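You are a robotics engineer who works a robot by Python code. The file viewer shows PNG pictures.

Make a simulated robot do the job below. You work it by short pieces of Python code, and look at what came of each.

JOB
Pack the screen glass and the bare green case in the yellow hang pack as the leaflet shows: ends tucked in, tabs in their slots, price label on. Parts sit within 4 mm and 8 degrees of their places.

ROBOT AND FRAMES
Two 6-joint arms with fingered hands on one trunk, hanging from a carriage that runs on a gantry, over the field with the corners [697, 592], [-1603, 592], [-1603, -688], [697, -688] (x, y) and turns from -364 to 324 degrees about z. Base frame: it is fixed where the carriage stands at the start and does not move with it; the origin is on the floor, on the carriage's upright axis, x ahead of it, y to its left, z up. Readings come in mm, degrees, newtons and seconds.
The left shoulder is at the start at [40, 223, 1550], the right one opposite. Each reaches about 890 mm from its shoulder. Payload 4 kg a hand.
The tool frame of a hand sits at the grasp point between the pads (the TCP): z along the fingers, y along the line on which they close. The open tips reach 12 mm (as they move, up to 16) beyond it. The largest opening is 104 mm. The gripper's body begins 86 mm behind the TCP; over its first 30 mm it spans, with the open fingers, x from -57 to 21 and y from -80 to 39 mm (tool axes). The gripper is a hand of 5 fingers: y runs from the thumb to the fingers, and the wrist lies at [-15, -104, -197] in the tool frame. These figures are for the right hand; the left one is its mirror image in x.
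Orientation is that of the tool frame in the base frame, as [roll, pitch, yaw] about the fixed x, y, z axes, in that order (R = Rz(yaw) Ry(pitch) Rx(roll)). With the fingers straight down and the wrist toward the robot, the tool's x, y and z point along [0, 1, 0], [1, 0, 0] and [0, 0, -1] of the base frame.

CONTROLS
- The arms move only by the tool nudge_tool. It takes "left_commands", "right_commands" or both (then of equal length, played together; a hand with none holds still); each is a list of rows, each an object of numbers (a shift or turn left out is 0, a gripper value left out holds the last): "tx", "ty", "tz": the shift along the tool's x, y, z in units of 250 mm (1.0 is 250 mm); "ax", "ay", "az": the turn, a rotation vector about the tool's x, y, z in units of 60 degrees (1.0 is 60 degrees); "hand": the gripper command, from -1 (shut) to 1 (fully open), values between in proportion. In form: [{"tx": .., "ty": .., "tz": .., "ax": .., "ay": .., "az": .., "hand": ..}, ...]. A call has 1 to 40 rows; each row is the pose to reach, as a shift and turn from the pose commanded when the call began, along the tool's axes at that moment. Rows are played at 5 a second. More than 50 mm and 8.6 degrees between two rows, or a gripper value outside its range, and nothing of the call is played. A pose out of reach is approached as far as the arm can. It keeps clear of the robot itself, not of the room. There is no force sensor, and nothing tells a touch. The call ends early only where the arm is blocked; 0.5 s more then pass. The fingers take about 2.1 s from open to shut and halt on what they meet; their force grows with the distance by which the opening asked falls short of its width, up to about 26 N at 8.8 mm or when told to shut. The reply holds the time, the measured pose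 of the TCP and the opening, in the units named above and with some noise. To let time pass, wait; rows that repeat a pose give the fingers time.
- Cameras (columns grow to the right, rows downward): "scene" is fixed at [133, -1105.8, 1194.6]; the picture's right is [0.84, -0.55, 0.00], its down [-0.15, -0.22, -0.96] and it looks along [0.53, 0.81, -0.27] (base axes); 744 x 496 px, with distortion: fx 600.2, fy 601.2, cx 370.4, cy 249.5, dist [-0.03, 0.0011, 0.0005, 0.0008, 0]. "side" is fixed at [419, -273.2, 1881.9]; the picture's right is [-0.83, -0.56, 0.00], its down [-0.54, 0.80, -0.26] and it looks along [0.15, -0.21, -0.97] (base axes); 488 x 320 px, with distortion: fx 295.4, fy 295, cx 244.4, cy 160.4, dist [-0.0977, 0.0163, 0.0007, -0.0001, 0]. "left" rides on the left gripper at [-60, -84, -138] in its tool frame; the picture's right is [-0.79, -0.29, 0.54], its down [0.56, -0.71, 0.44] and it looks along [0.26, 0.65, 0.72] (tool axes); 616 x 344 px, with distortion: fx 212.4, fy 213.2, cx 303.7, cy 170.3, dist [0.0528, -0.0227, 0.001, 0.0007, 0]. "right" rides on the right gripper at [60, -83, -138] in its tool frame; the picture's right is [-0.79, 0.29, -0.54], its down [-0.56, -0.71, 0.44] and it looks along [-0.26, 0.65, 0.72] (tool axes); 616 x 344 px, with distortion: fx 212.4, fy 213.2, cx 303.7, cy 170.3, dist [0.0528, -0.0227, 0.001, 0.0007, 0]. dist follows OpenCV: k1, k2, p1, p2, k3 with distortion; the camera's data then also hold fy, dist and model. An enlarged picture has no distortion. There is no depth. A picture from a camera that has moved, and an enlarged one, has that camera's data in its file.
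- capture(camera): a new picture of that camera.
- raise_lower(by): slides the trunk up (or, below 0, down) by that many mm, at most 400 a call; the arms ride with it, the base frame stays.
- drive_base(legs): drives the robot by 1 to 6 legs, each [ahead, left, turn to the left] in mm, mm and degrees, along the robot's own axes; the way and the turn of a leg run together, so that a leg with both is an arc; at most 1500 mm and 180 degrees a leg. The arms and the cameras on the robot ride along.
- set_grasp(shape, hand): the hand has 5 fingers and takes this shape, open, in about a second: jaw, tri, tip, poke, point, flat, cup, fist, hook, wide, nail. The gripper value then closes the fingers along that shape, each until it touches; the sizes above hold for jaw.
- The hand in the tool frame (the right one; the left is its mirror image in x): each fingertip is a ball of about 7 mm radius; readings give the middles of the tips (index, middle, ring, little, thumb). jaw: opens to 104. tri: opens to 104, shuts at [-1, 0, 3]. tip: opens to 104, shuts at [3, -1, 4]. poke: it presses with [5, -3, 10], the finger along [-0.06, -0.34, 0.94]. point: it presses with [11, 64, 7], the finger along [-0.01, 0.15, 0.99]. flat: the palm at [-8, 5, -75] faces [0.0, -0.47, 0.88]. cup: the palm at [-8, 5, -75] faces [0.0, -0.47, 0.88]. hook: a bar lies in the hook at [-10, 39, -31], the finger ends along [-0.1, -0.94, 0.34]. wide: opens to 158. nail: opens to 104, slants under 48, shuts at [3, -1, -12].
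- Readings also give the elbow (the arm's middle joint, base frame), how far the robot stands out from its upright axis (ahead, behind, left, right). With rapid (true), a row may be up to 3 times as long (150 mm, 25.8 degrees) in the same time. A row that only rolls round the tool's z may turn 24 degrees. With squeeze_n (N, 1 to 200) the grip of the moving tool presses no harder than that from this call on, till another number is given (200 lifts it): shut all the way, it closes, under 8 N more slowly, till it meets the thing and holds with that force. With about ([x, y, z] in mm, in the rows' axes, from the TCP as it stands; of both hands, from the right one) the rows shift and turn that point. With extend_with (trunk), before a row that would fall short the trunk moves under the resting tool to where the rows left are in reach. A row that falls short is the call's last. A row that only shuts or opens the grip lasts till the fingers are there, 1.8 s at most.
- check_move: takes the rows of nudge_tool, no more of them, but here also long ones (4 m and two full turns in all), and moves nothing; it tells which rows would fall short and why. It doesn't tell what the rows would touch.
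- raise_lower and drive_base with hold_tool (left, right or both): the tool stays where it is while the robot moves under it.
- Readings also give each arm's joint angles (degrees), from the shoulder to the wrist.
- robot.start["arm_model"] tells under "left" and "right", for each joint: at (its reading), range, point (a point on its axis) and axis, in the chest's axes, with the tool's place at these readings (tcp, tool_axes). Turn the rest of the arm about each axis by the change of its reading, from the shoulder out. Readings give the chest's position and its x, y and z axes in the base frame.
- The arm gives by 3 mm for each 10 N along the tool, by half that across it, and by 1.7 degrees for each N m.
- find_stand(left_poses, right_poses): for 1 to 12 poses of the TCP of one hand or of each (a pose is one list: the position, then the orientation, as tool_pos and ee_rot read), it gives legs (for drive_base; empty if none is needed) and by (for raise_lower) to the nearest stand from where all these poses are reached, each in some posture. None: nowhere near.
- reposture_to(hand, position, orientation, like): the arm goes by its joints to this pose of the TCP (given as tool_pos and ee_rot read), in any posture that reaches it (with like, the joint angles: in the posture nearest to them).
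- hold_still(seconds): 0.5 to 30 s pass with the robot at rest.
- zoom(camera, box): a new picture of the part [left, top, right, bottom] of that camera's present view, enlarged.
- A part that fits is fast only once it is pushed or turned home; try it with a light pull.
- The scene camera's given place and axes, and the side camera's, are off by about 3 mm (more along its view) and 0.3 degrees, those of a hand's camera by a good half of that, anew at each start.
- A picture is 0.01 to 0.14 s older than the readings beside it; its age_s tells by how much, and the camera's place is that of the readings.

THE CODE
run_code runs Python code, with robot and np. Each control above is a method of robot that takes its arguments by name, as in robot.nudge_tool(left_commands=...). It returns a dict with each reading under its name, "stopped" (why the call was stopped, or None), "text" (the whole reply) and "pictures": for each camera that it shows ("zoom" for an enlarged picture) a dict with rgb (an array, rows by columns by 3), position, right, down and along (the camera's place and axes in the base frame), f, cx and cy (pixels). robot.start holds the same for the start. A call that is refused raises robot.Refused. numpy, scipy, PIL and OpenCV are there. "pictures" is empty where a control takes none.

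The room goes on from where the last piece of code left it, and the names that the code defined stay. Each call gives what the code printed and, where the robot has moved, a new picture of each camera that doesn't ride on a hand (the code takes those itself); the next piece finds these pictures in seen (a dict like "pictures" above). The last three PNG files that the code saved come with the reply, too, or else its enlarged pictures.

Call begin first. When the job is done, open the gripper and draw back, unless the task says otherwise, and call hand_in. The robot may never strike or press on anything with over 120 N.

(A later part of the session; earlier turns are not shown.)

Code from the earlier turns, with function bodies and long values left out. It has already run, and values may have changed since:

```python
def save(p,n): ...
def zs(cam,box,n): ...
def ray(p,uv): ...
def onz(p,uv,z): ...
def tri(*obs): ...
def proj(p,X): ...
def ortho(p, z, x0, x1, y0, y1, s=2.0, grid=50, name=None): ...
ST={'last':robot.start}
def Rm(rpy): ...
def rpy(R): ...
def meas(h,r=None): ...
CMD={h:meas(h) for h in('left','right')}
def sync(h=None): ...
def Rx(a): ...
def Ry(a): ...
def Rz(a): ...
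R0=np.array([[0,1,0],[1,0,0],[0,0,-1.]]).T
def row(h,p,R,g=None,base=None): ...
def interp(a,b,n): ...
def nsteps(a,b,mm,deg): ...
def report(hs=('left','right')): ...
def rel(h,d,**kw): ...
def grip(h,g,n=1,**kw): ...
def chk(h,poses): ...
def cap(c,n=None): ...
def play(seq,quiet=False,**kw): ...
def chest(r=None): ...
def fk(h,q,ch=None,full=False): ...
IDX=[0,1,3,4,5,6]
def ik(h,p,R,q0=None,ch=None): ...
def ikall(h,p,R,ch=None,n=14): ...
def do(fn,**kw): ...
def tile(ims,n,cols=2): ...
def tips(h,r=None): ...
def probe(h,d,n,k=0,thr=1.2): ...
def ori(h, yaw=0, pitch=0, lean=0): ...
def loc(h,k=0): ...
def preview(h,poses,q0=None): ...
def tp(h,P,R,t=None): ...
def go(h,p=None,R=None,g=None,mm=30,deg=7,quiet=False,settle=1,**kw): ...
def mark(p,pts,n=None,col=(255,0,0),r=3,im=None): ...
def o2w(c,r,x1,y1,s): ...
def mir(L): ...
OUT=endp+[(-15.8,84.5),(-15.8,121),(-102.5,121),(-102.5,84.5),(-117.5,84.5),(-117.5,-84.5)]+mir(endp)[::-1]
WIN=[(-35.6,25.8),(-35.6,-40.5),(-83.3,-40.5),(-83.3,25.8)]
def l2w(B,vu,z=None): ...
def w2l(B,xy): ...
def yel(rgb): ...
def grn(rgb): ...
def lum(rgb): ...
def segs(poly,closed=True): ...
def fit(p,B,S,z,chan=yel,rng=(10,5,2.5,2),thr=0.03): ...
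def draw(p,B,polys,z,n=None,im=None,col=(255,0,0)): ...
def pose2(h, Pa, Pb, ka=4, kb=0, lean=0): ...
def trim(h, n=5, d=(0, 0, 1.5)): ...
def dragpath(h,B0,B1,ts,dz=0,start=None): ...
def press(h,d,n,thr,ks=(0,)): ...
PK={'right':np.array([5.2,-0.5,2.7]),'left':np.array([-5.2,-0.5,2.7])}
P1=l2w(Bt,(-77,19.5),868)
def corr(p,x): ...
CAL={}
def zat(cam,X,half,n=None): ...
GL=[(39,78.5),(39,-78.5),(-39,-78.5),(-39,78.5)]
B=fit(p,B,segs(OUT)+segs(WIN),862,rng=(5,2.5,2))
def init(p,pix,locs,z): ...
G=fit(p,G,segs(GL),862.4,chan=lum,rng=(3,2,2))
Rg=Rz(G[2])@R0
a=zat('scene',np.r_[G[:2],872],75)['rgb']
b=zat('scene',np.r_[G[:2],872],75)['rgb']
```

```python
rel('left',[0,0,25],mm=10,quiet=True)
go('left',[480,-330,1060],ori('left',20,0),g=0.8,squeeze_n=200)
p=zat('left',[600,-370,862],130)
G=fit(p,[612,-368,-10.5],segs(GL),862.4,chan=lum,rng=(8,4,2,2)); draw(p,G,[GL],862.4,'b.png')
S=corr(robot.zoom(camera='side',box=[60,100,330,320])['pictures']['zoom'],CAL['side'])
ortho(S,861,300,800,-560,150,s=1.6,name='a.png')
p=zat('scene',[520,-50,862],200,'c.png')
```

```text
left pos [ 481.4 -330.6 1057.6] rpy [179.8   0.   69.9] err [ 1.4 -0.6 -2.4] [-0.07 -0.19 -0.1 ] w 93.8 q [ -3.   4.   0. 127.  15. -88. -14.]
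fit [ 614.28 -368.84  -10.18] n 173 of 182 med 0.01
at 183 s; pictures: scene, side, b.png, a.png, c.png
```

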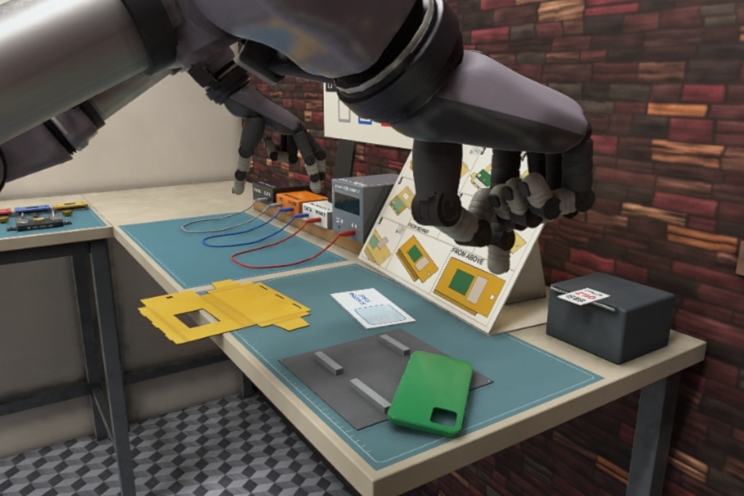

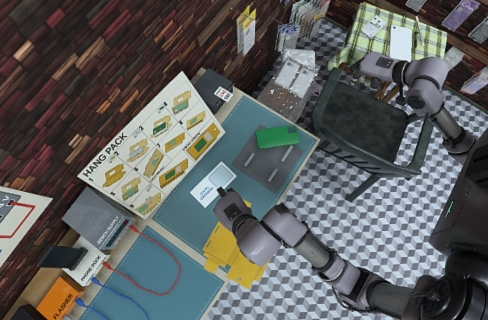

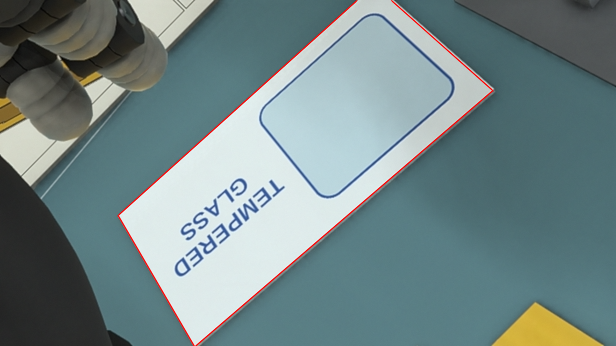

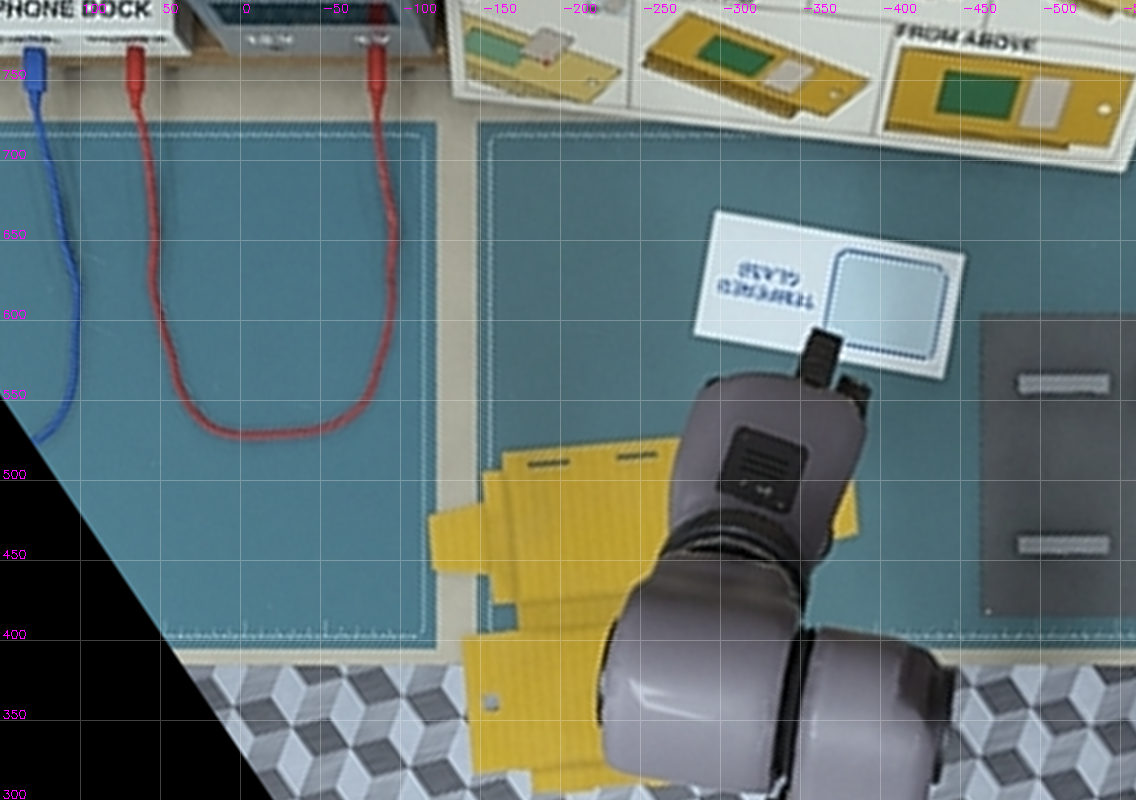

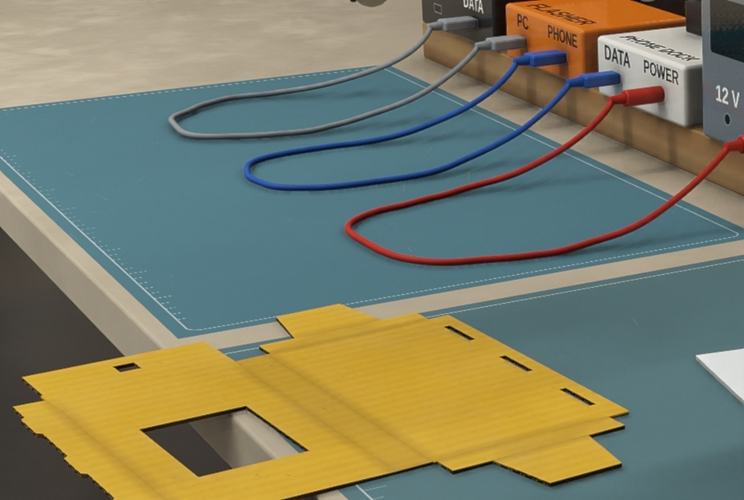

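```python
do('set_grasp',shape='poke',hand='left')
RL=ori('left',50,20)
P0=l2w(B,(-19,-98)); print(P0)
def down_to(h,ztip,k=0,extra=0.7,maxn=10):
    # step down until the measured tip height is about ztip, then a little more
    for i in range(maxn):
        z=np.mean([tips(h)[j][2] for j in np.atleast_1d(k)])
        if z<ztip+0.6: break
        rel(h,[0,0,-min(max(z-ztip-0.3,0.8),5)],quiet=True)
    if extra: rel(h,[0,0,-extra],quiet=True)
    print('down: cmd',CMD[h][0],'err',meas(h)[0]-CMD[h][0],'tips z',tips(h)[np.atleast_1d(k),2],'steps',i)
preview('left',[tp('left',np.r_[P0,890],RL,PK['left']),tp('left',np.r_[P0+[0,55],866],RL,PK['left'])])
go('left',*tp('left',np.r_[P0,910],RL,PK['left']))
go('left',*tp('left',np.r_[P0,873],RL,PK['left']),mm=10)
down_to('left',868,maxn=5)
rel('left',[0,54,0],mm=4)
rel('left',[0,-5,20],mm=10,quiet=True)
go('left',[480,-120,1040],ori('left',30,0))
p=zat('left',[470,-260,862],270)
B=fit(p,B+[0,45,-4],segs(OUT)+segs(WIN),862,rng=(12,8,5,2.5,2)); draw(p,B,[OUT,WIN],862,'b.png')
```

```text
[ 416.62 -353.5 ]
  -> [-18.  20.   0. 104.  69. -51. -66.] err 0.0 minq2 9
  -> [-16.  27.   0.  94.  83. -48. -76.] err 0.0 minq2 9
left pos [ 423.3 -350.2  910.3] rpy [160.1  -0.4  40.2] err [ 2.99 -0.39 -2.41] [ 0.33 -0.24  0.2 ] w 0.0 q [-19.  20.   0. 108.  67. -51. -62.]
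left pos [ 423.1 -351.7  874.3] rpy [160.   -0.2  40.3] err [ 2.79 -1.89 -1.41] [ 0.13 -0.15  0.3 ] w 0.0 q [-17.  18.   0. 100.  70. -50. -70.]
down: cmd [ 420.31 -349.81  870.83] err [ 1.79 -0.59 -0.13] tips z [868.08] steps 2
left pos [ 422.4 -296.5  870.8] rpy [160.1  -0.2  40.3] err [ 2.09 -0.69 -0.03] [ 0.21 -0.09  0.3 ] w 0.0 q [-16.  27.   0.  95.  82. -48. -75.]
left pos [ 480.6 -120.9 1039.2] rpy [-180.     0.    60.1] err [ 0.6 -0.9 -0.8] [0.  0.  0.1] w 0.0 q [-14.  61.   0. 108.  69. -49. -18.]
fit [ 428.89 -212.61    3.71] n 297 of 456 med 0.45
at 195 s; pictures: scene, side, b.png
```

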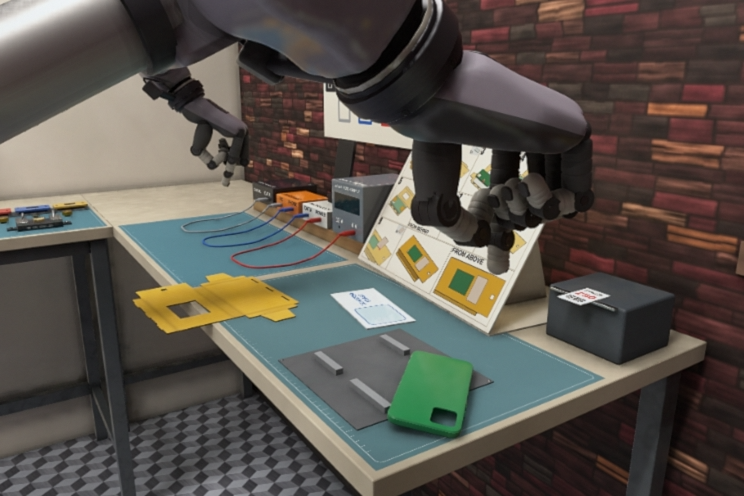

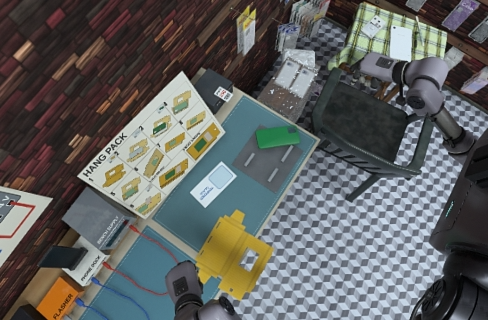

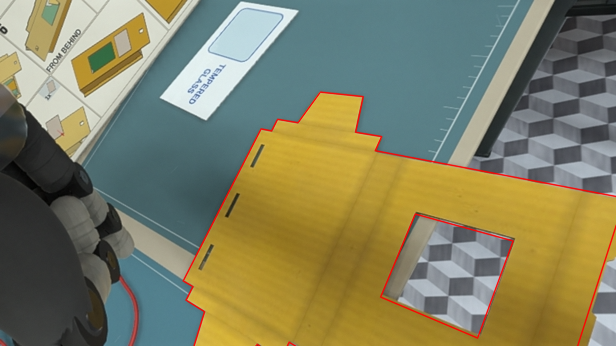

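```python
WP=[np.array(w,float) for w in (G,(603,-358,-20),(595,-365,-90),(580,-404,-90),(402,-404,-90))]
def prev2(h,poses,c,q0=None,head=0):
    ch=(np.array(c,float),Rz(head)); q=np.array([0,10,0,90,20,-55,-30.] if q0 is None else q0); out=[]
    cur=poses[0]; worst=0
    for b in poses:
        for p_,R in interp((np.array(cur[0],float),cur[1]),b,nsteps((np.array(cur[0],float),cur[1]),b,50,15)):
            q,e=ik(h,p_,R,q,ch); worst=max(worst,e)
        out.append(q[IDX].round(0).astype(int).tolist()); cur=b
    print(c,head,'err %.1f'%worst,out)
poses=[(np.r_[w[:2],871],Rz(w[2])@R0) for w in WP]+[(l2w(B,(43.5,-35),880),Rz(B[2])@R0)]
for c in ((50,-577,1462),(100,-560,1462),(100,-560,1420)): prev2('left',poses,c)
```

```text
(50, -577, 1462) 0 err 0.0 [[15, -5, 68, 2, -47, -11], [14, -2, 72, 13, -51, -25], [41, 4, 32, 41, -79, -103], [33, 0, 47, 38, -82, -96], [-3, 1, 96, 38, -93, -88], [-10, 9, 96, 5, -50, 6]]
(100, -560, 1462) 0 err 0.0 [[6, -8, 80, -1, -50, -11], [5, -4, 83, 10, -54, -24], [24, 3, 61, 40, -87, -94], [21, -1, 67, 36, -88, -91], [-11, -2, 104, 35, -93, -89], [-18, 7, 104, 3, -48, 7]]
(100, -560, 1420) 0 err 0.0 [[6, -9, 88, -2, -57, -12], [5, -5, 91, 9, -61, -23], [22, 3, 72, 40, -94, -88], [19, -2, 77, 36, -94, -86], [-11, -3, 112, 35, -99, -84], [-19, 9, 112, 3, -56, 8]]
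at 195 s; pictures: none, as the robot has not moved
```

```python
go('left',[470,-300,1020],ori('left',20,0),quiet=True)
do('drive_base',legs=[[35,0,0]])
do('set_grasp',shape='tri',hand='left')
grip('left',0.78,quiet=True)
Rg=Rz(G[2])@R0
go('left',np.r_[G[:2],960],Rg,quiet=True)
go('left',np.r_[G[:2],882],Rg,mm=15)
grip('left',0.66,quiet=True)
print(w2l(G,tips('left')[[0,1,4]]))
down_to('left',868.3,k=[0,1,4],extra=1.0)
grip('left',-1,squeeze_n=4)
print(ST['last']['left_grip_width'],ST['last']['left_fingertips'])
def slide(h,G0,G1,mm=5,deg=3):
    n=int(max(np.linalg.norm(G1[:2]-G0[:2])/mm,abs(G1[2]-G0[2])/deg))+1
    play({h:dragpath(h,G0,G1,list(np.linspace(0,1,n+1)[1:])+[1])}); print(ST['last'][h+'_grip_width'],np.array(ST['last'][h+'_fingertips'])[[0,1,4]].tolist())
W1=np.array([600,-360,-40.])
slide('left',G,W1)
zat('scene',np.r_[W1[:2],872],110,'a.png')
```

```text
base [86.9, -574.4, -0.3] chest [85.2, -576.1, 1461.7]
left pos [ 613.1 -370.3  881.1] rpy [179.9   0.2  79.7] err [-1.18 -1.46 -0.9 ] [-0.21 -0.06 -0.12] w 93.8 q [  8.  -6.   0.  80.   1. -51. -12.]
[[ 49.12 -11.88]
 [ 47.93   8.13]
 [-50.68  -1.54]]
down: cmd [ 614.28 -368.84  871.24] err [ 0.92 -1.06  1.86] tips z [869.48 869.15 870.44] steps 2
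left pos [ 614.3 -370.7  871.6] rpy [179.9   0.1  79.8] err [ 0.02 -1.86  0.36] [-0.12 -0.08 -0.02] w 72.7 q [  8.  -6.   0.  77.   1. -49. -11.]
72.7 [[-8.0, 41.2, 3.6], [10.7, 43.6, 3.1], [25.5, -6.9, -54.6], [41.8, -9.4, -62.1], [-0.5, -44.3, 2.7]]
left pos [ 600.7 -361.1  872.6] rpy [179.9  -0.3  49.8] err [ 0.7  -1.1   1.36] [ 0.17 -0.27 -0.2 ] w 0.0 q [ 11.   2.   0.  79.  28. -62. -47.]
0.0 [[-6.1, 3.0, 3.4], [9.9, 4.1, 4.3], [0.4, -9.6, 3.6]]
at 210 s; pictures: scene, side, a.png
```

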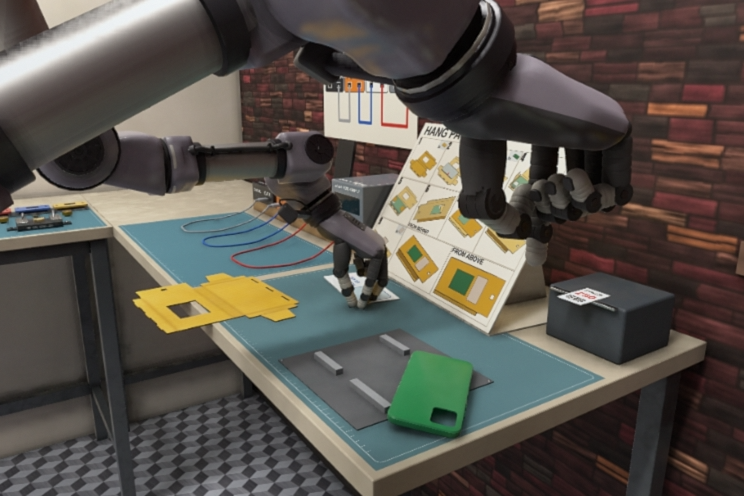

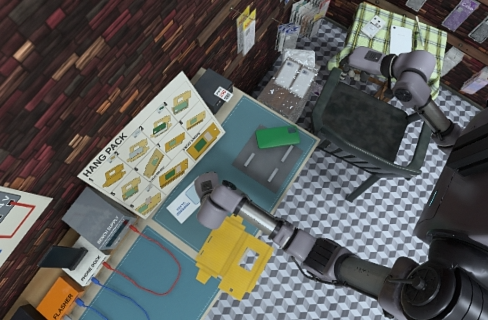

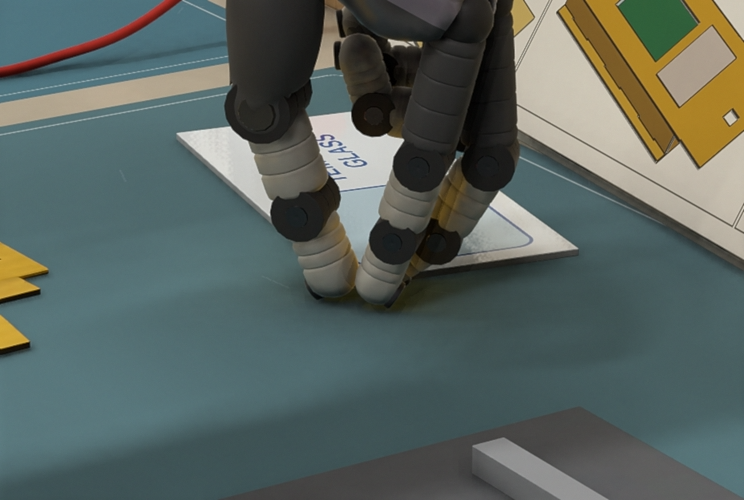

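```python
rel('left',[-8,-14,1],mm=4,quiet=True)
rel('left',[0,0,30],mm=10,quiet=True)
go('left',[480,-260,1040],ori('left',10,0))
p=zat('left',[620,-290,862],160,'b.png')
zat('scene',[620,-290,862],130,'a.png')
```

```text
left pos [ 479.5 -262.7 1039.6] rpy [179.8   0.1  80. ] err [-0.5 -2.7 -0.4] [-0.13 -0.18  0.  ] w 0.0 q [-15.  22.   0. 129.  20. -74.   5.]
at 216 s; pictures: scene, side, b.png, a.png
```

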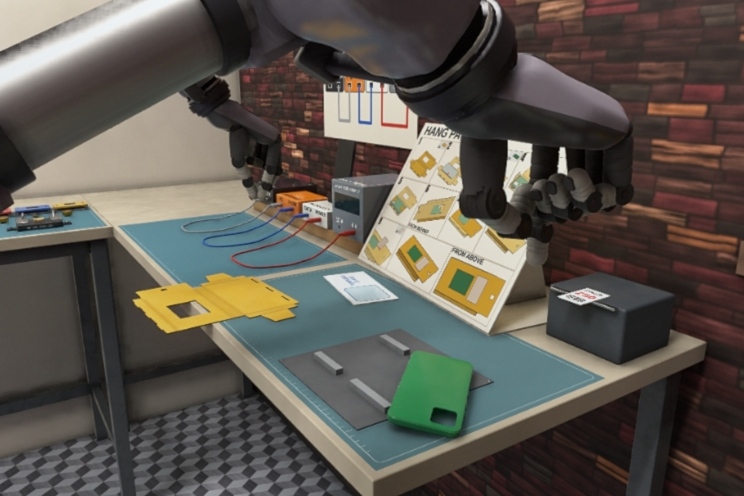

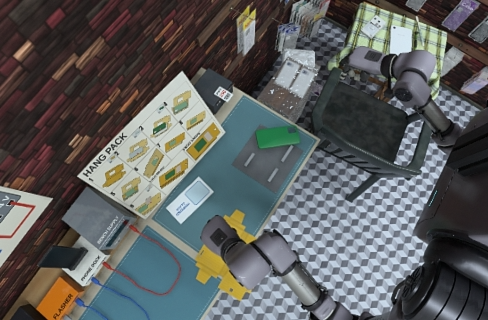

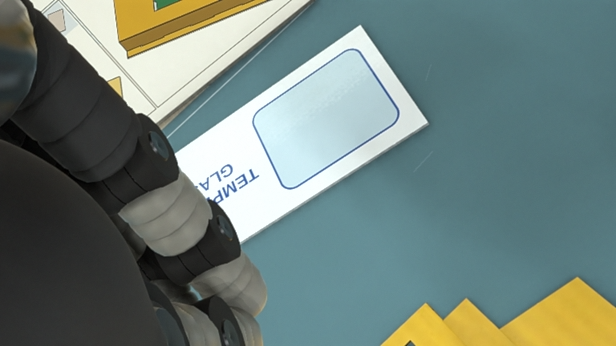

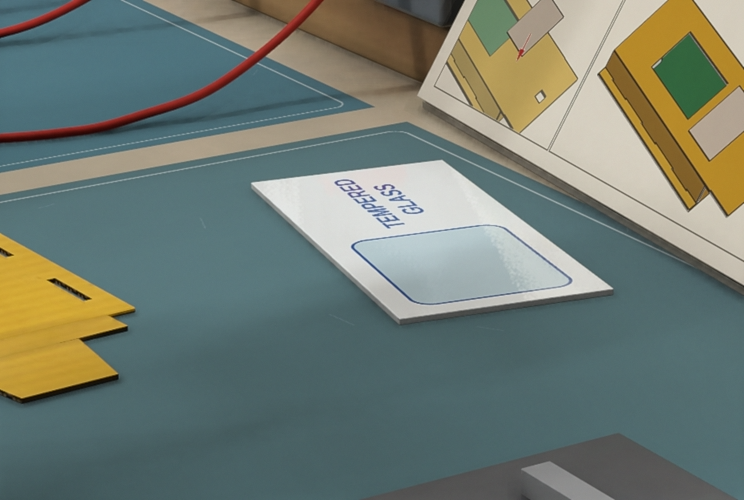

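```python
def seeG(G0,cam='side',rng=(12,6,3,2),n='b.png'):
    p=zat(cam,np.r_[G0[:2],862],150); g=fit(p,G0,segs(GL),862.4,chan=lum,rng=rng); draw(p,g,[GL],862.4,n); return g
G=fit(p,[645,-275,-10],segs(GL),862.4,chan=lum,rng=(12,6,3,2))
go('left',[470,-130,1040],ori('left',20,0),quiet=True)
G=seeG(G)
do('set_grasp',shape='poke',hand='left')
def stand(h,P,R,z0=890,extra=0.8,zt=868):
    go(h,*tp(h,np.r_[P,z0],R,PK[h]),quiet=True)
    go(h,*tp(h,np.r_[P,zt+5],R,PK[h]),mm=10,quiet=True)
    e=np.r_[P,0]-tips(h)[0]; e[2]=0
    if np.linalg.norm(e)>2: rel(h,e*0.7,quiet=True)
    down_to(h,zt,extra=extra,maxn=5)
def trace(h,pts,P0,mm=4):
    # move the standing fingertip from P0 through the xy points
    seq=[];cur=CMD[h]
    for P in pts:
        b=(CMD[h][0]+np.r_[np.array(P)-P0,0],CMD[h][1]); seq+=interp(cur,b,nsteps(cur,b,mm,5)); cur=b
    play({h:seq+[seq[-1]]}); print('tip',tips(h)[0])
RL=ori('left',45,20)
P0=l2w(G,(0,91)); P1=l2w(G,(0,83-88))
preview('left',[tp('left',np.r_[P0,890],RL,PK['left']),tp('left',np.r_[P1,866],RL,PK['left'])])
```

```text
fit [ 649.28 -278.48  -10.68] n 131 of 182 med 0.01
STOPPED None
left pos [ 469.6 -139.1 1040.1] rpy [180.    0.2  70.1] err [-0.4 -9.1  0.1] [-0.19  0.07  0.1 ] w 0.0 q [-45.  83.   0. 117.  34. -19.  37.]
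Traceback (most recent call last):
  File "code51", line 5, in <module>
    go('left',[470,-130,1040],ori('left',20,0),quiet=True)
    ~~^^^^^^^^^^^^^^^^^^^^^^^^^^^^^^^^^^^^^^^^^^^^^^^^^^^^
  File "code17", line 5, in go
    return play({h:[(a,c,g) for a,c in s]},quiet=quiet,**kw)
  File "code8", line 15, in play
    raise RuntimeError('stopped')
RuntimeError: stopped
at 217 s; pictures: scene, side
```

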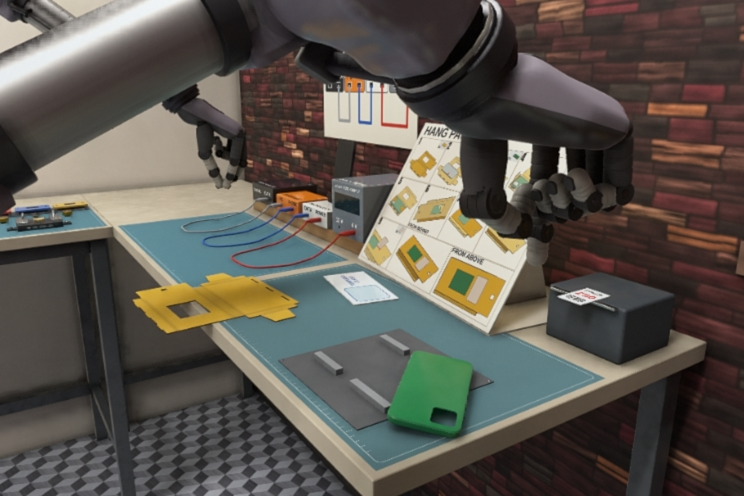

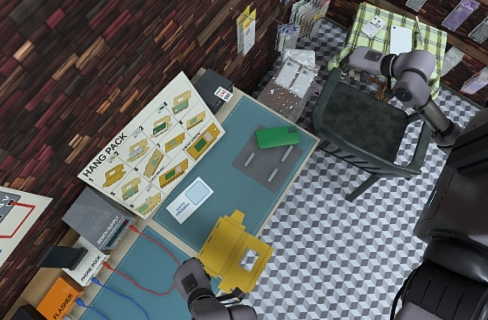

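```python
go('left',[520,-260,1030],ori('left',25,0))
do('drive_base',legs=[[20,130,0]])
G=seeG(G)
do('set_grasp',shape='poke',hand='left')
def stand(h,P,R,z0=890,extra=0.8,zt=868):
    go(h,*tp(h,np.r_[P,z0],R,PK[h]),quiet=True)
    go(h,*tp(h,np.r_[P,zt+6],R,PK[h]),mm=10,quiet=True)
    e=np.r_[P,0]-tips(h)[0]; e[2]=0
    if np.linalg.norm(e)>2: rel(h,e*0.7,quiet=True)
    down_to(h,zt,extra=extra,maxn=5)
def trace(h,pts,P0,mm=4):
    seq=[];cur=CMD[h]
    for P in pts:
        b=(CMD[h][0]+np.r_[np.array(P)-P0,0],CMD[h][1]); seq+=interp(cur,b,nsteps(cur,b,mm,5)); cur=b
    play({h:seq+[seq[-1]]}); print('tip',tips(h)[0])
RL=ori('left',45,20)
P0=l2w(G,(0,91)); P1=l2w(G,(0,83-84))
preview('left',[tp('left',np.r_[P0,890],RL,PK['left']),tp('left',np.r_[P1,866],RL,PK['left'])])
```

```text
left pos [ 521.8 -257.7 1028. ] rpy [179.9   0.   65.3] err [ 1.8  2.3 -2. ] [-0.04 -0.09  0.3 ] w 0.0 q [ -7.  26.   0. 120.  34. -74. -11.]
base [105.3, -448.5, -0.3] chest [106.5, -447.4, 1463.3]
fit [ 650.62 -276.18  -10.76] n 182 of 182 med 0.01
  -> [ 17.  16.   0.  66.  69. -54. -72.] err 0.0 minq2 16
  -> [ 12.   5.   0.  70.  57. -50. -69.] err 0.0 minq2 5
at 222 s; pictures: scene, side, b.png
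```

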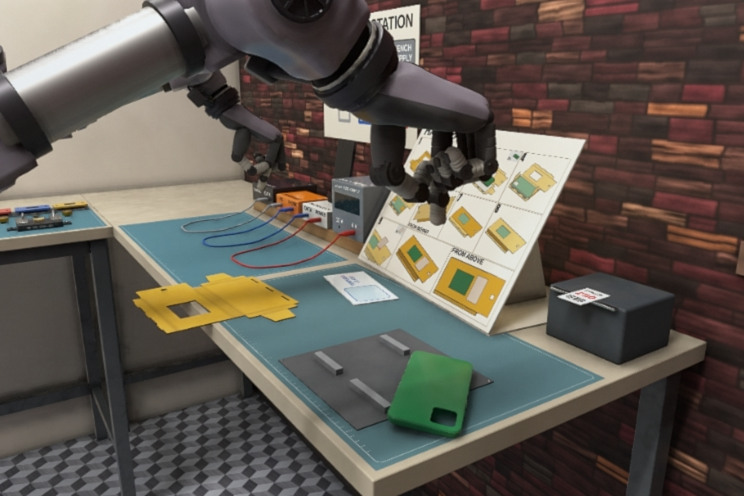

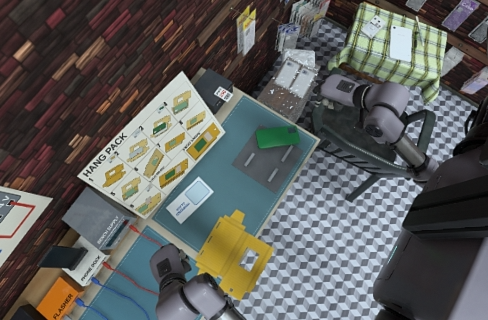

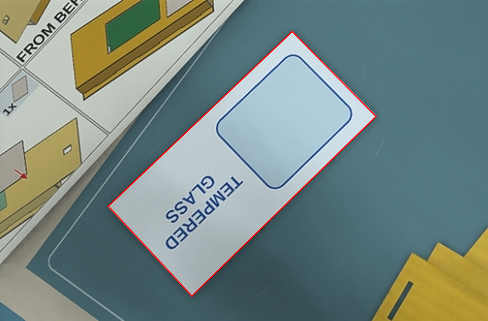

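```python
P0=l2w(G,(10,91)); P1=l2w(G,(10,83-88))
go('left',*tp('left',np.r_[P0-[40,0],950],RL,PK['left']),quiet=True)
stand('left',P0,RL)
trace('left',[P1],P0)
G=seeG(np.r_[l2w(G,(-6,-88)),G[2]-5])
```

```text
down: cmd [ 680.79 -184.65  869.34] err [-0.69 -0.75  0.36] tips z [866.55] steps 2
left pos [ 661.6 -279.3  870. ] rpy [160.   -0.2  45. ] err [-1.27 -0.34  0.66] [ 0.14 -0.14  0.  ] w 0.0 q [ 14.   4.   0.  69.  57. -50. -70.]
tip [ 658.2  -282.96  866.86]
fit [ 627.87 -362.27  -15.89] n 182 of 182 med 0.06
at 233 s; pictures: scene, side, b.png
```

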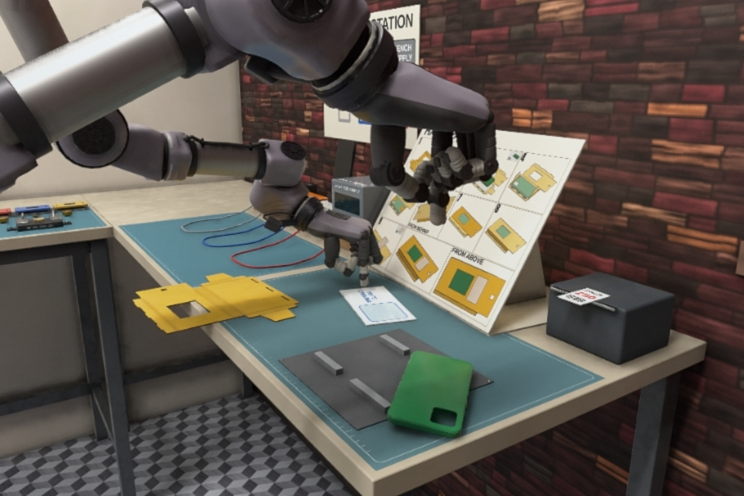

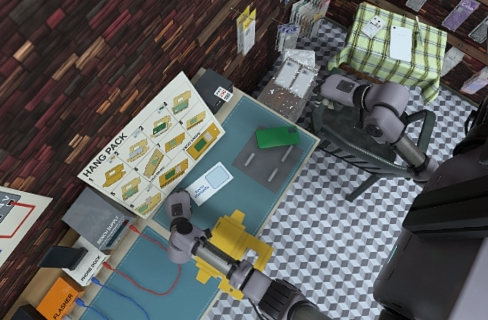

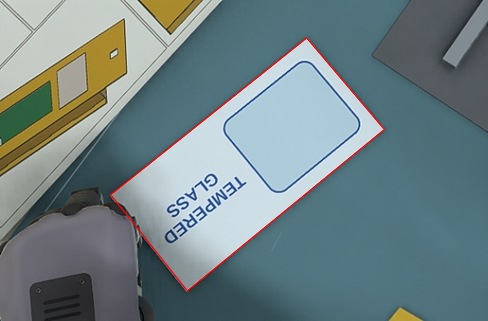

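```python
def arc(G0,r,f,dth,n=12,rho=87.):
    r=np.array(r,float);f=np.array(f,float);w=(r[0]*f[1]-r[1]*f[0])/rho**2
    piv=np.array([-f[1],f[0]])/w; pw=l2w(G0,piv); out=[]
    for t in np.linspace(0,1,n+1):
        g=np.array([0,0,G0[2]+dth*t]); g[:2]=pw-l2w(g,piv); out.append(g)
    return out
rel('left',[2,5,25],mm=10,quiet=True)
Gs=arc(G,(39,-66),(-1,0),-44-G[2]); print(Gs[-1])
RL=ori('left',55,20)
P0=l2w(G,(52,-66)); pts=[l2w(g,(43.5,-66)) for g in Gs]
if preview('left',[tp('left',np.r_[P0,890],RL,PK['left']),tp('left',np.r_[pts[-1],866],RL,PK['left'])]):
    stand('left',P0,RL)
    trace('left',pts,P0)
    rel('left',[4,-4,25],mm=10,quiet=True)
    go('left',[560,-150,980],ori('left',45,20),quiet=True)
    G=seeG(Gs[-1])
```

```text
[ 579.6  -334.46  -44.  ]
  -> [ 18. -12.   0.  66.  41. -54. -71.] err 0.0 minq2 -12
  -> [  1. -11.   0.  83.  43. -57. -73.] err 0.0 minq2 -12
at 234 s; pictures: scene, side
```

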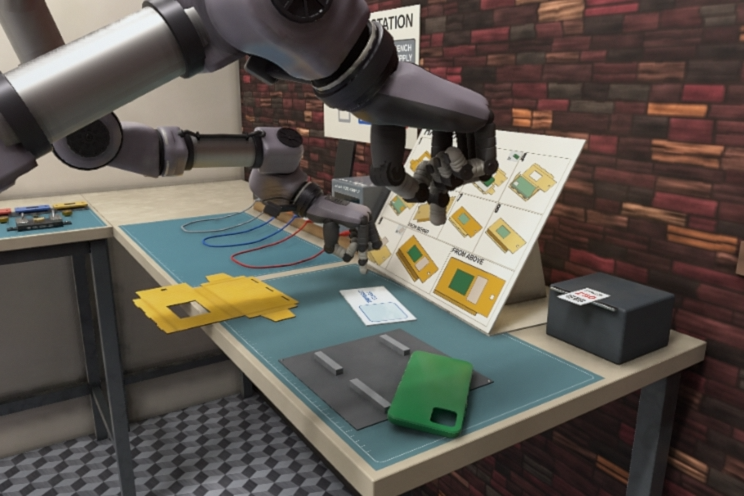

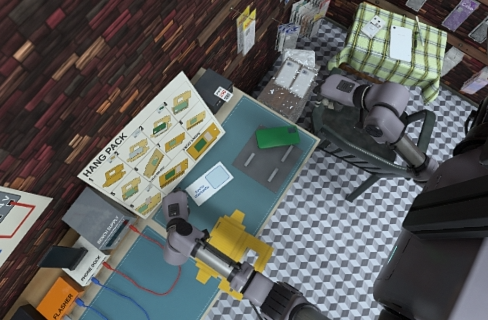

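```python
go('left',[620,-270,920],ori('left',42,20),quiet=True)
do('drive_base',legs=[[-10,-90,0]])
RL=ori('left',42,20)
if preview('left',[tp('left',np.r_[P0,890],RL,PK['left']),tp('left',np.r_[pts[-1],866],RL,PK['left'])]):
    stand('left',P0,RL)
    trace('left',pts,P0)
    rel('left',[4,-4,25],mm=10,quiet=True)
    go('left',[560,-200,980],ori('left',45,20),quiet=True)
    G=seeG(Gs[-1])
```

```text
base [97.4, -536.2, -0.2] chest [94.1, -537.2, 1464.0]
  -> [ 14.  -5.   0.  73.  42. -48. -61.] err 0.0 minq2 -5
  -> [ -2.  -2.   0.  88.  47. -48. -63.] err 0.0 minq2 -5
down: cmd [ 662.95 -435.81  870.91] err [1.95 0.81 1.09] tips z [868.9] steps 1
left pos [ 570.9 -407.3  871.9] rpy [160.1   0.3  48.2] err [2.71 0.69 0.99] [-0.16  0.27  0.2 ] w 0.0 q [ -2.  -2.   0.  88.  46. -49. -62.]
tip [ 568.71 -411.67  868.98]
fit [ 583.02 -336.97  -44.52] n 182 of 182 med 0.19
at 250 s; pictures: scene, side, b.png
```

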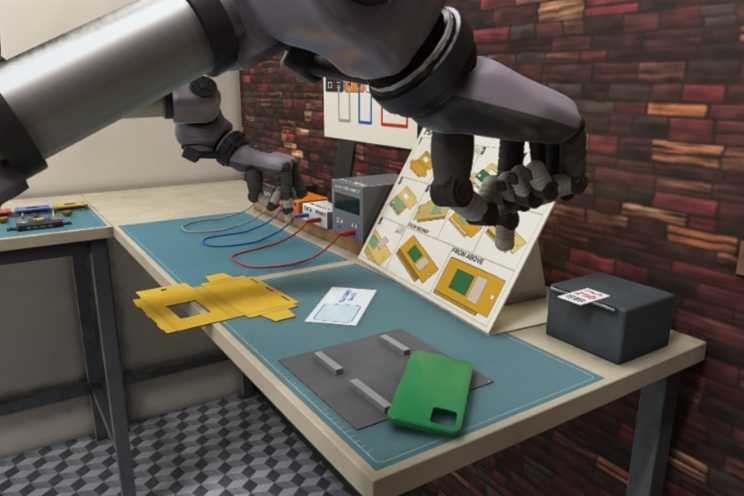

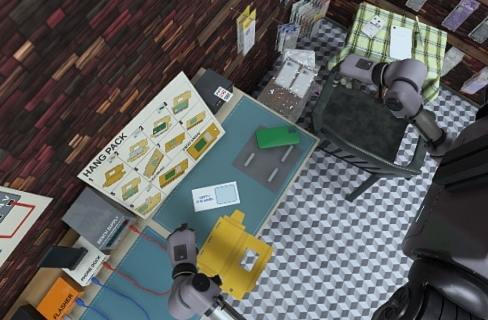

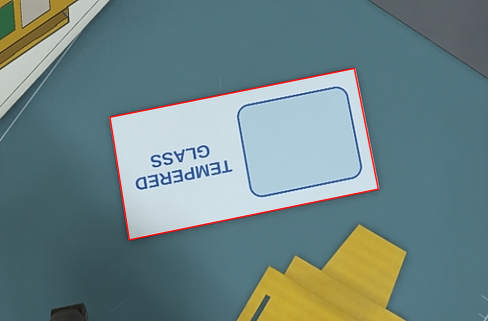

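```python
f3=(np.sin(np.radians(25)),-np.cos(np.radians(25)))
Gs=arc(G,(27,78.5),f3,-88-G[2]); print(Gs[6],Gs[-1])
RL=ori('left',25,20)
P0=l2w(G,(27,90)); pts=[l2w(g,(27,83)) for g in Gs]
if preview('left',[tp('left',np.r_[P0,890],RL,PK['left']),tp('left',np.r_[pts[-1],866],RL,PK['left'])]):
    stand('left',P0,RL)
    trace('left',pts[:7],P0)
    G=seeG(Gs[6]); print(w2l(G,tips('left')[0]))
```

```text
[ 557.97 -379.69  -66.26] [ 518.88 -410.09  -88.  ]
  -> [ 10.   8.   0.  76.  46. -38. -47.] err 0.0 minq2 8
  -> [ -0. -11.   0.  83.  26. -33. -45.] err 0.0 minq2 -11
down: cmd [ 665.76 -287.46  869.22] err [1.84 0.06 1.18] tips z [867.49] steps 2
left pos [ 645.8 -366.2  871.1] rpy [159.9   0.3  65.1] err [0.6  0.52 1.88] [-0.31  0.04  0.1 ] w 0.0 q [  6.  -2.   0.  77.  36. -34. -46.]
tip [ 644.05 -370.92  868.29]
fit [ 554.16 -366.59  -59.78] n 98 of 182 med 0.09
[48.98 75.49]
at 260 s; pictures: scene, side, b.png
```

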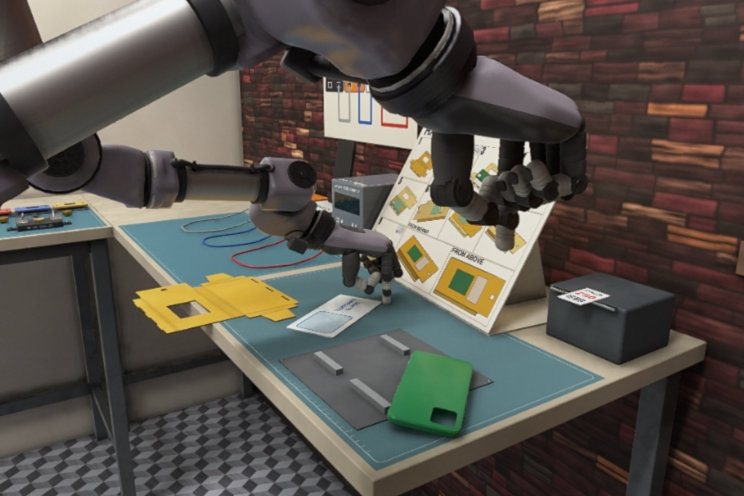

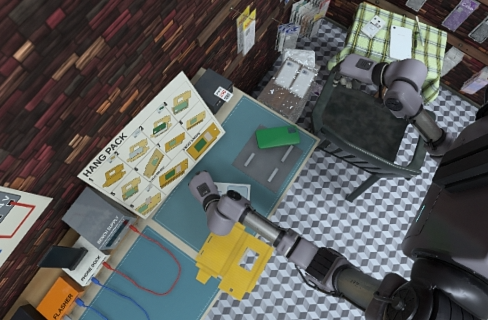

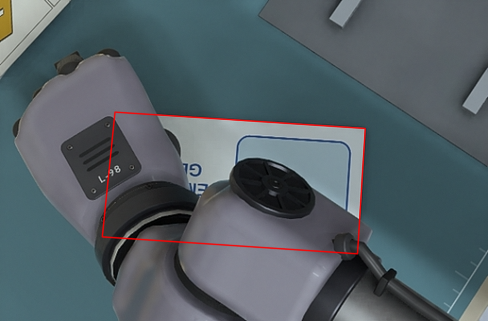

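```python
rel('left',[4,-2,25],mm=10,quiet=True)
Gs=arc(G,(-39,68),(1,0),-77-G[2]); print(Gs[-1])
RL=ori('left',50,20)
P0=l2w(G,(-52,68)); pts=[l2w(g,(-43.5,68)) for g in Gs]
if preview('left',[tp('left',np.r_[P0,890],RL,PK['left']),tp('left',np.r_[pts[-1],866],RL,PK['left'])]):
    stand('left',P0,RL)
    trace('left',pts,P0)
    rel('left',[0,5,25],mm=10,quiet=True)
    go('left',[580,-220,960],ori('left',45,20),quiet=True)
    G=seeG(Gs[-1])
```

```text
[ 566.44 -397.58  -77.  ]
  -> [  5.  18.   0.  81.  71. -57. -71.] err 0.0 minq2 5
  -> [ 13.  10.   0.  70.  64. -55. -75.] err 0.0 minq2 5
down: cmd [ 590.44 -283.74  869.64] err [ 1.66  1.14 -0.24] tips z [866.55] steps 2
left pos [ 628.4 -335.9  870.5] rpy [160.   -0.1  39.9] err [1.8  0.31 0.86] [ 0.06 -0.08 -0.1 ] w 0.0 q [ 12.  10.   0.  70.  64. -55. -75.]
tip [ 624.82 -339.41  867.65]
fit [ 566.76 -398.7   -77.3 ] n 182 of 182 med 0.2
at 273 s; pictures: scene, side, b.png
```

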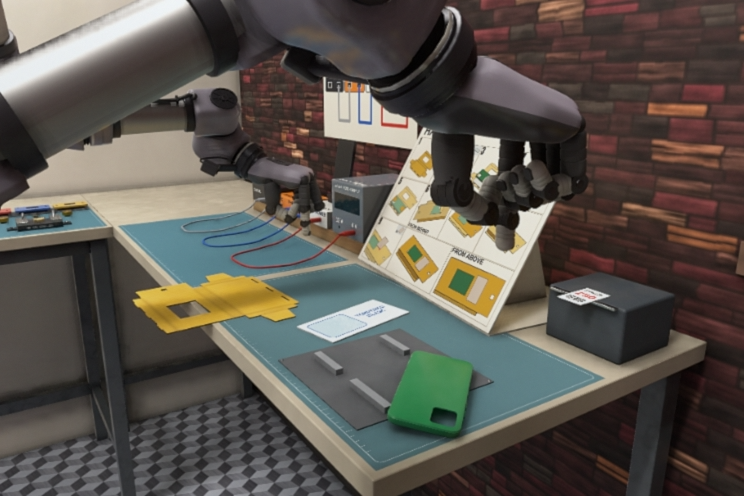

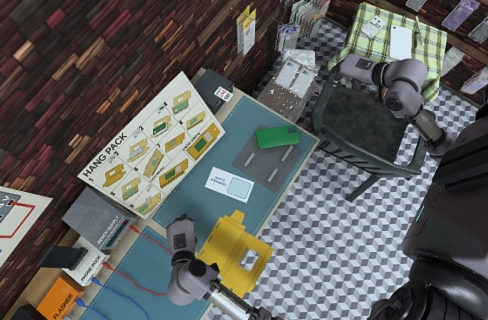

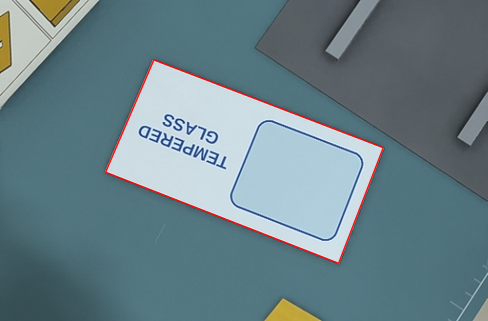

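```python
Gs=arc(G,(21,78.5),(0,-1),-90-G[2]); print(Gs[-1])
RL=ori('left',45,20)
P0=l2w(G,(21,91)); pts=[l2w(g,(21,83)) for g in Gs]
if preview('left',[tp('left',np.r_[P0,890],RL,PK['left']),tp('left',np.r_[pts[-1],866],RL,PK['left'])]):
    stand('left',P0,RL)
    trace('left',pts,P0)
    rel('left',[5,0,25],mm=10,quiet=True)
    go('left',[580,-220,960],ori('left',45,20),quiet=True)
    G=seeG(Gs[-1])
```

```text
[ 487.51 -407.52  -90.  ]
  -> [ 15.   1.   0.  71.  51. -51. -65.] err 0.0 minq2 1
  -> [ -0.  -3.   0.  86.  47. -50. -65.] err 0.0 minq2 -3
down: cmd [ 663.5  -395.18  870.11] err [ 1.1  -1.12  0.89] tips z [868.17] steps 2
left pos [ 574.1 -424.1  872. ] rpy [160.    0.1  45.1] err [0.24 0.42 1.89] [-0.07  0.07  0.1 ] w 0.0 q [ -0.  -3.   0.  86.  46. -51. -65.]
tip [ 570.85 -427.92  869.17]
fit [ 489.2  -407.77  -90.  ] n 182 of 182 med 0.2
at 287 s; pictures: scene, side, b.png
```

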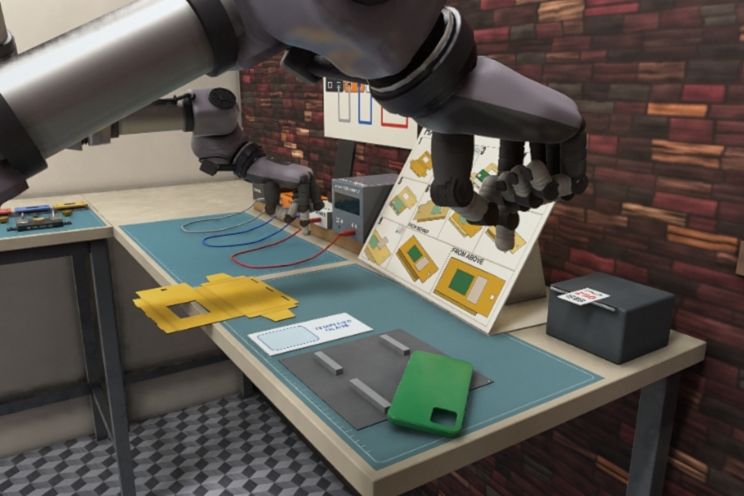

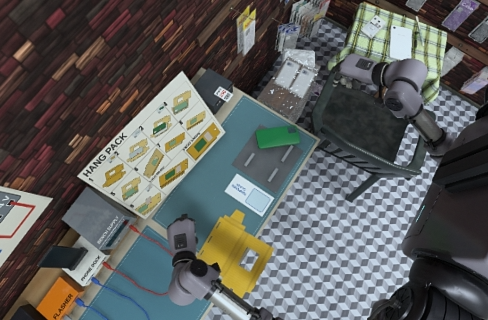

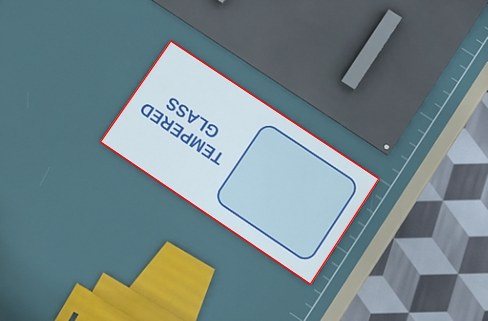

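```python
P0=l2w(G,(0,91)); P1=l2w(G,(0,83-86))
if preview('left',[tp('left',np.r_[P0,890],RL,PK['left']),tp('left',np.r_[P1,866],RL,PK['left'])]):
    stand('left',P0,RL)
    trace('left',[P1],P0)
    rel('left',[5,0,25],mm=10,quiet=True)
    go('left',[470,-250,980],ori('left',60,0),quiet=True)
    G=seeG(np.r_[l2w(G,(0,-85)),G[2]])
    p=zat('left',np.r_[G[:2],862],130); Gl=fit(p,G,segs(GL),862.4,chan=lum,rng=(4,2,2))
    ortho(p,861,310,500,-500,-310,s=4,grid=10,name='a.png')
```

```text
-> [  0.  -0.   0.  89.  47. -53. -61.] err 0.0 minq2 -0
  -> [-14.  -0.   0.  99.  50. -50. -66.] err 0.0 minq2 -0
down: cmd [ 582.26 -404.36  869.34] err [ 3.04 -1.34  1.36] tips z [867.86] steps 2
left pos [ 488.2 -404.9  869.7] rpy [159.9   0.   45. ] err [-0.06 -0.54  0.36] [-0.07 -0.07 -0.  ] w 0.0 q [-14.  -0.   0. 100.  50. -50. -65.]
tip [ 485.39 -409.3   866.92]
fit [ 402.96 -407.52  -90.12] n 182 of 182 med 0.19
fit [ 402.41 -407.05  -90.21] n 182 of 182 med 0.19
at 300 s; pictures: scene, side, b.png, a.png
```

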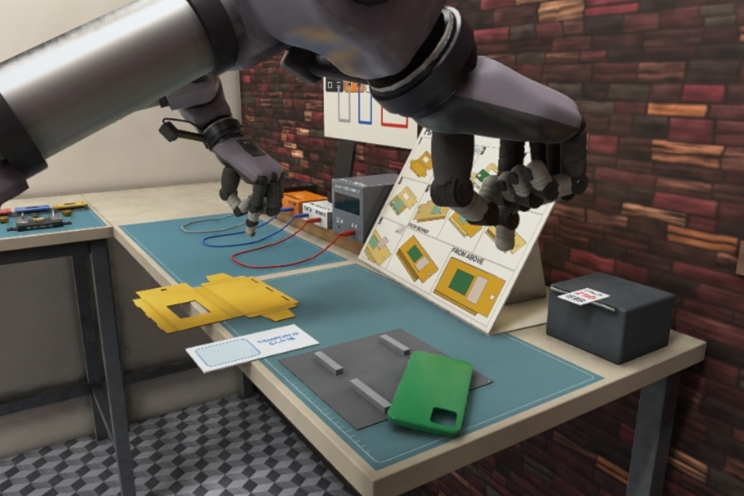

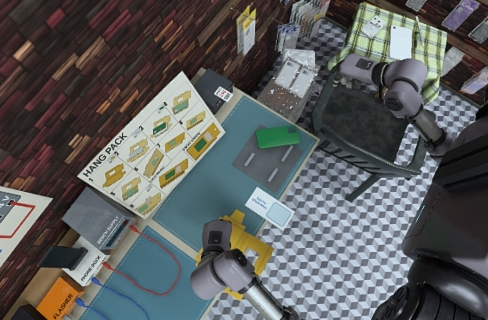

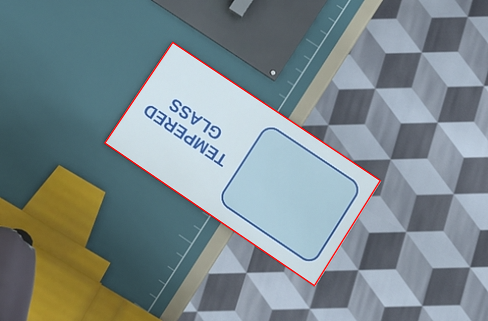

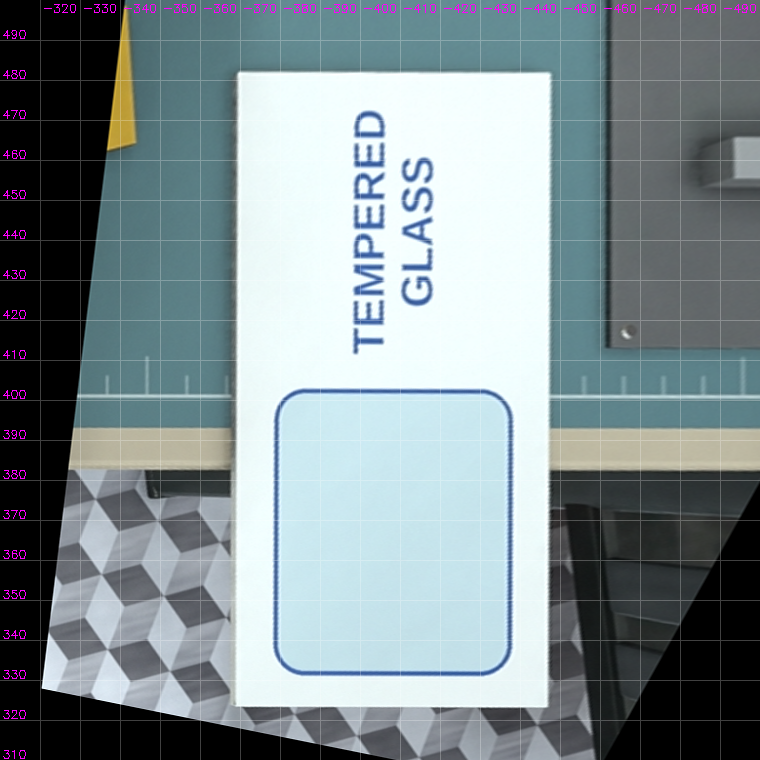

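```python
G=(G+Gl)/2
do('drive_base',legs=[[-60,-10,0]])
do('set_grasp',shape='tri',hand='left')
grip('left',0.8,quiet=True)
Rg=Rz(G[2])@R0; Pg=l2w(G,(0,-41))
if preview('left',[(np.r_[Pg,920],Rg),(np.r_[Pg,865],Rg),(np.r_[Pg,920],Rg),(l2w(B,(43.5,-41),880),Rz(B[2])@R0)]):
    go('left',np.r_[Pg,930],Rg,quiet=True)
    go('left',np.r_[Pg,885],Rg,mm=12)
    trim('left',4,(0,0,4))
    go('left',np.r_[Pg,878],Rg,mm=12)
    print(tips('left')[[0,1,4]],w2l(G,tips('left')[[0,1,4]]))
    go('left',np.r_[Pg,865.8],Rg,mm=4)
    print(tips('left')[[0,1,4]])
    zat('scene',np.r_[Pg+[20,0],875],85,'a.png'); p=zat('left',np.r_[Pg,862],80); draw(p,G,[GL],862.4,'b.png')
```

```text
base [37.2, -543.8, 0.0] chest [36.3, -547.7, 1464.0]
  -> [  -8.   -6.    0.  110.   32. -101.  -84.] err 0.0 minq2 -6
  -> [ -7.  -5.   0.  99.  32. -92. -89.] err 0.0 minq2 -6
  -> [  -8.   -6.    0.  110.   32. -101.  -84.] err 0.0 minq2 -6
  -> [ -8.   4.   0.  95.   0. -50.   6.] err 0.0 minq2 -6
left pos [ 361.  -405.8  884.8] rpy [-179.9    0.     0. ] err [-0.69  1.37 -0.2 ] [ 0.1  -0.    0.16] w 92.8 q [ -7.  -5.   0. 103.  32. -95. -87.]
trim left [0.79 0.17 0.07] sd [0.31 0.19 0.75] [ 0.07 -0.05  0.16]
left pos [ 360.7 -406.9  877.9] rpy [-180.    0.    0.] err [-0.99  0.27 -0.1 ] [ 0.   -0.    0.16] w 92.8 q [ -7.  -5.   0. 102.  32. -94. -88.]
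[[ 350.9 -461.4  874. ]
 [ 371.2 -460.6  874.3]
 [ 360.3 -351.4  874.5]] [[ 54.26 -51.63]
 [ 53.4  -31.34]
 [-55.77 -42.55]]
left pos [ 361.4 -408.5  865.3] rpy [-180.    0.    0.] err [-0.29 -1.33 -0.5 ] [ 0.   -0.    0.16] w 92.8 q [ -7.  -5.   0.  99.  32. -92. -89.]
[[ 351.6 -463.   861.4]
 [ 371.9 -462.2  861.7]
 [ 361.  -353.   861.9]]
at 309 s; pictures: scene, side, a.png, b.png
```

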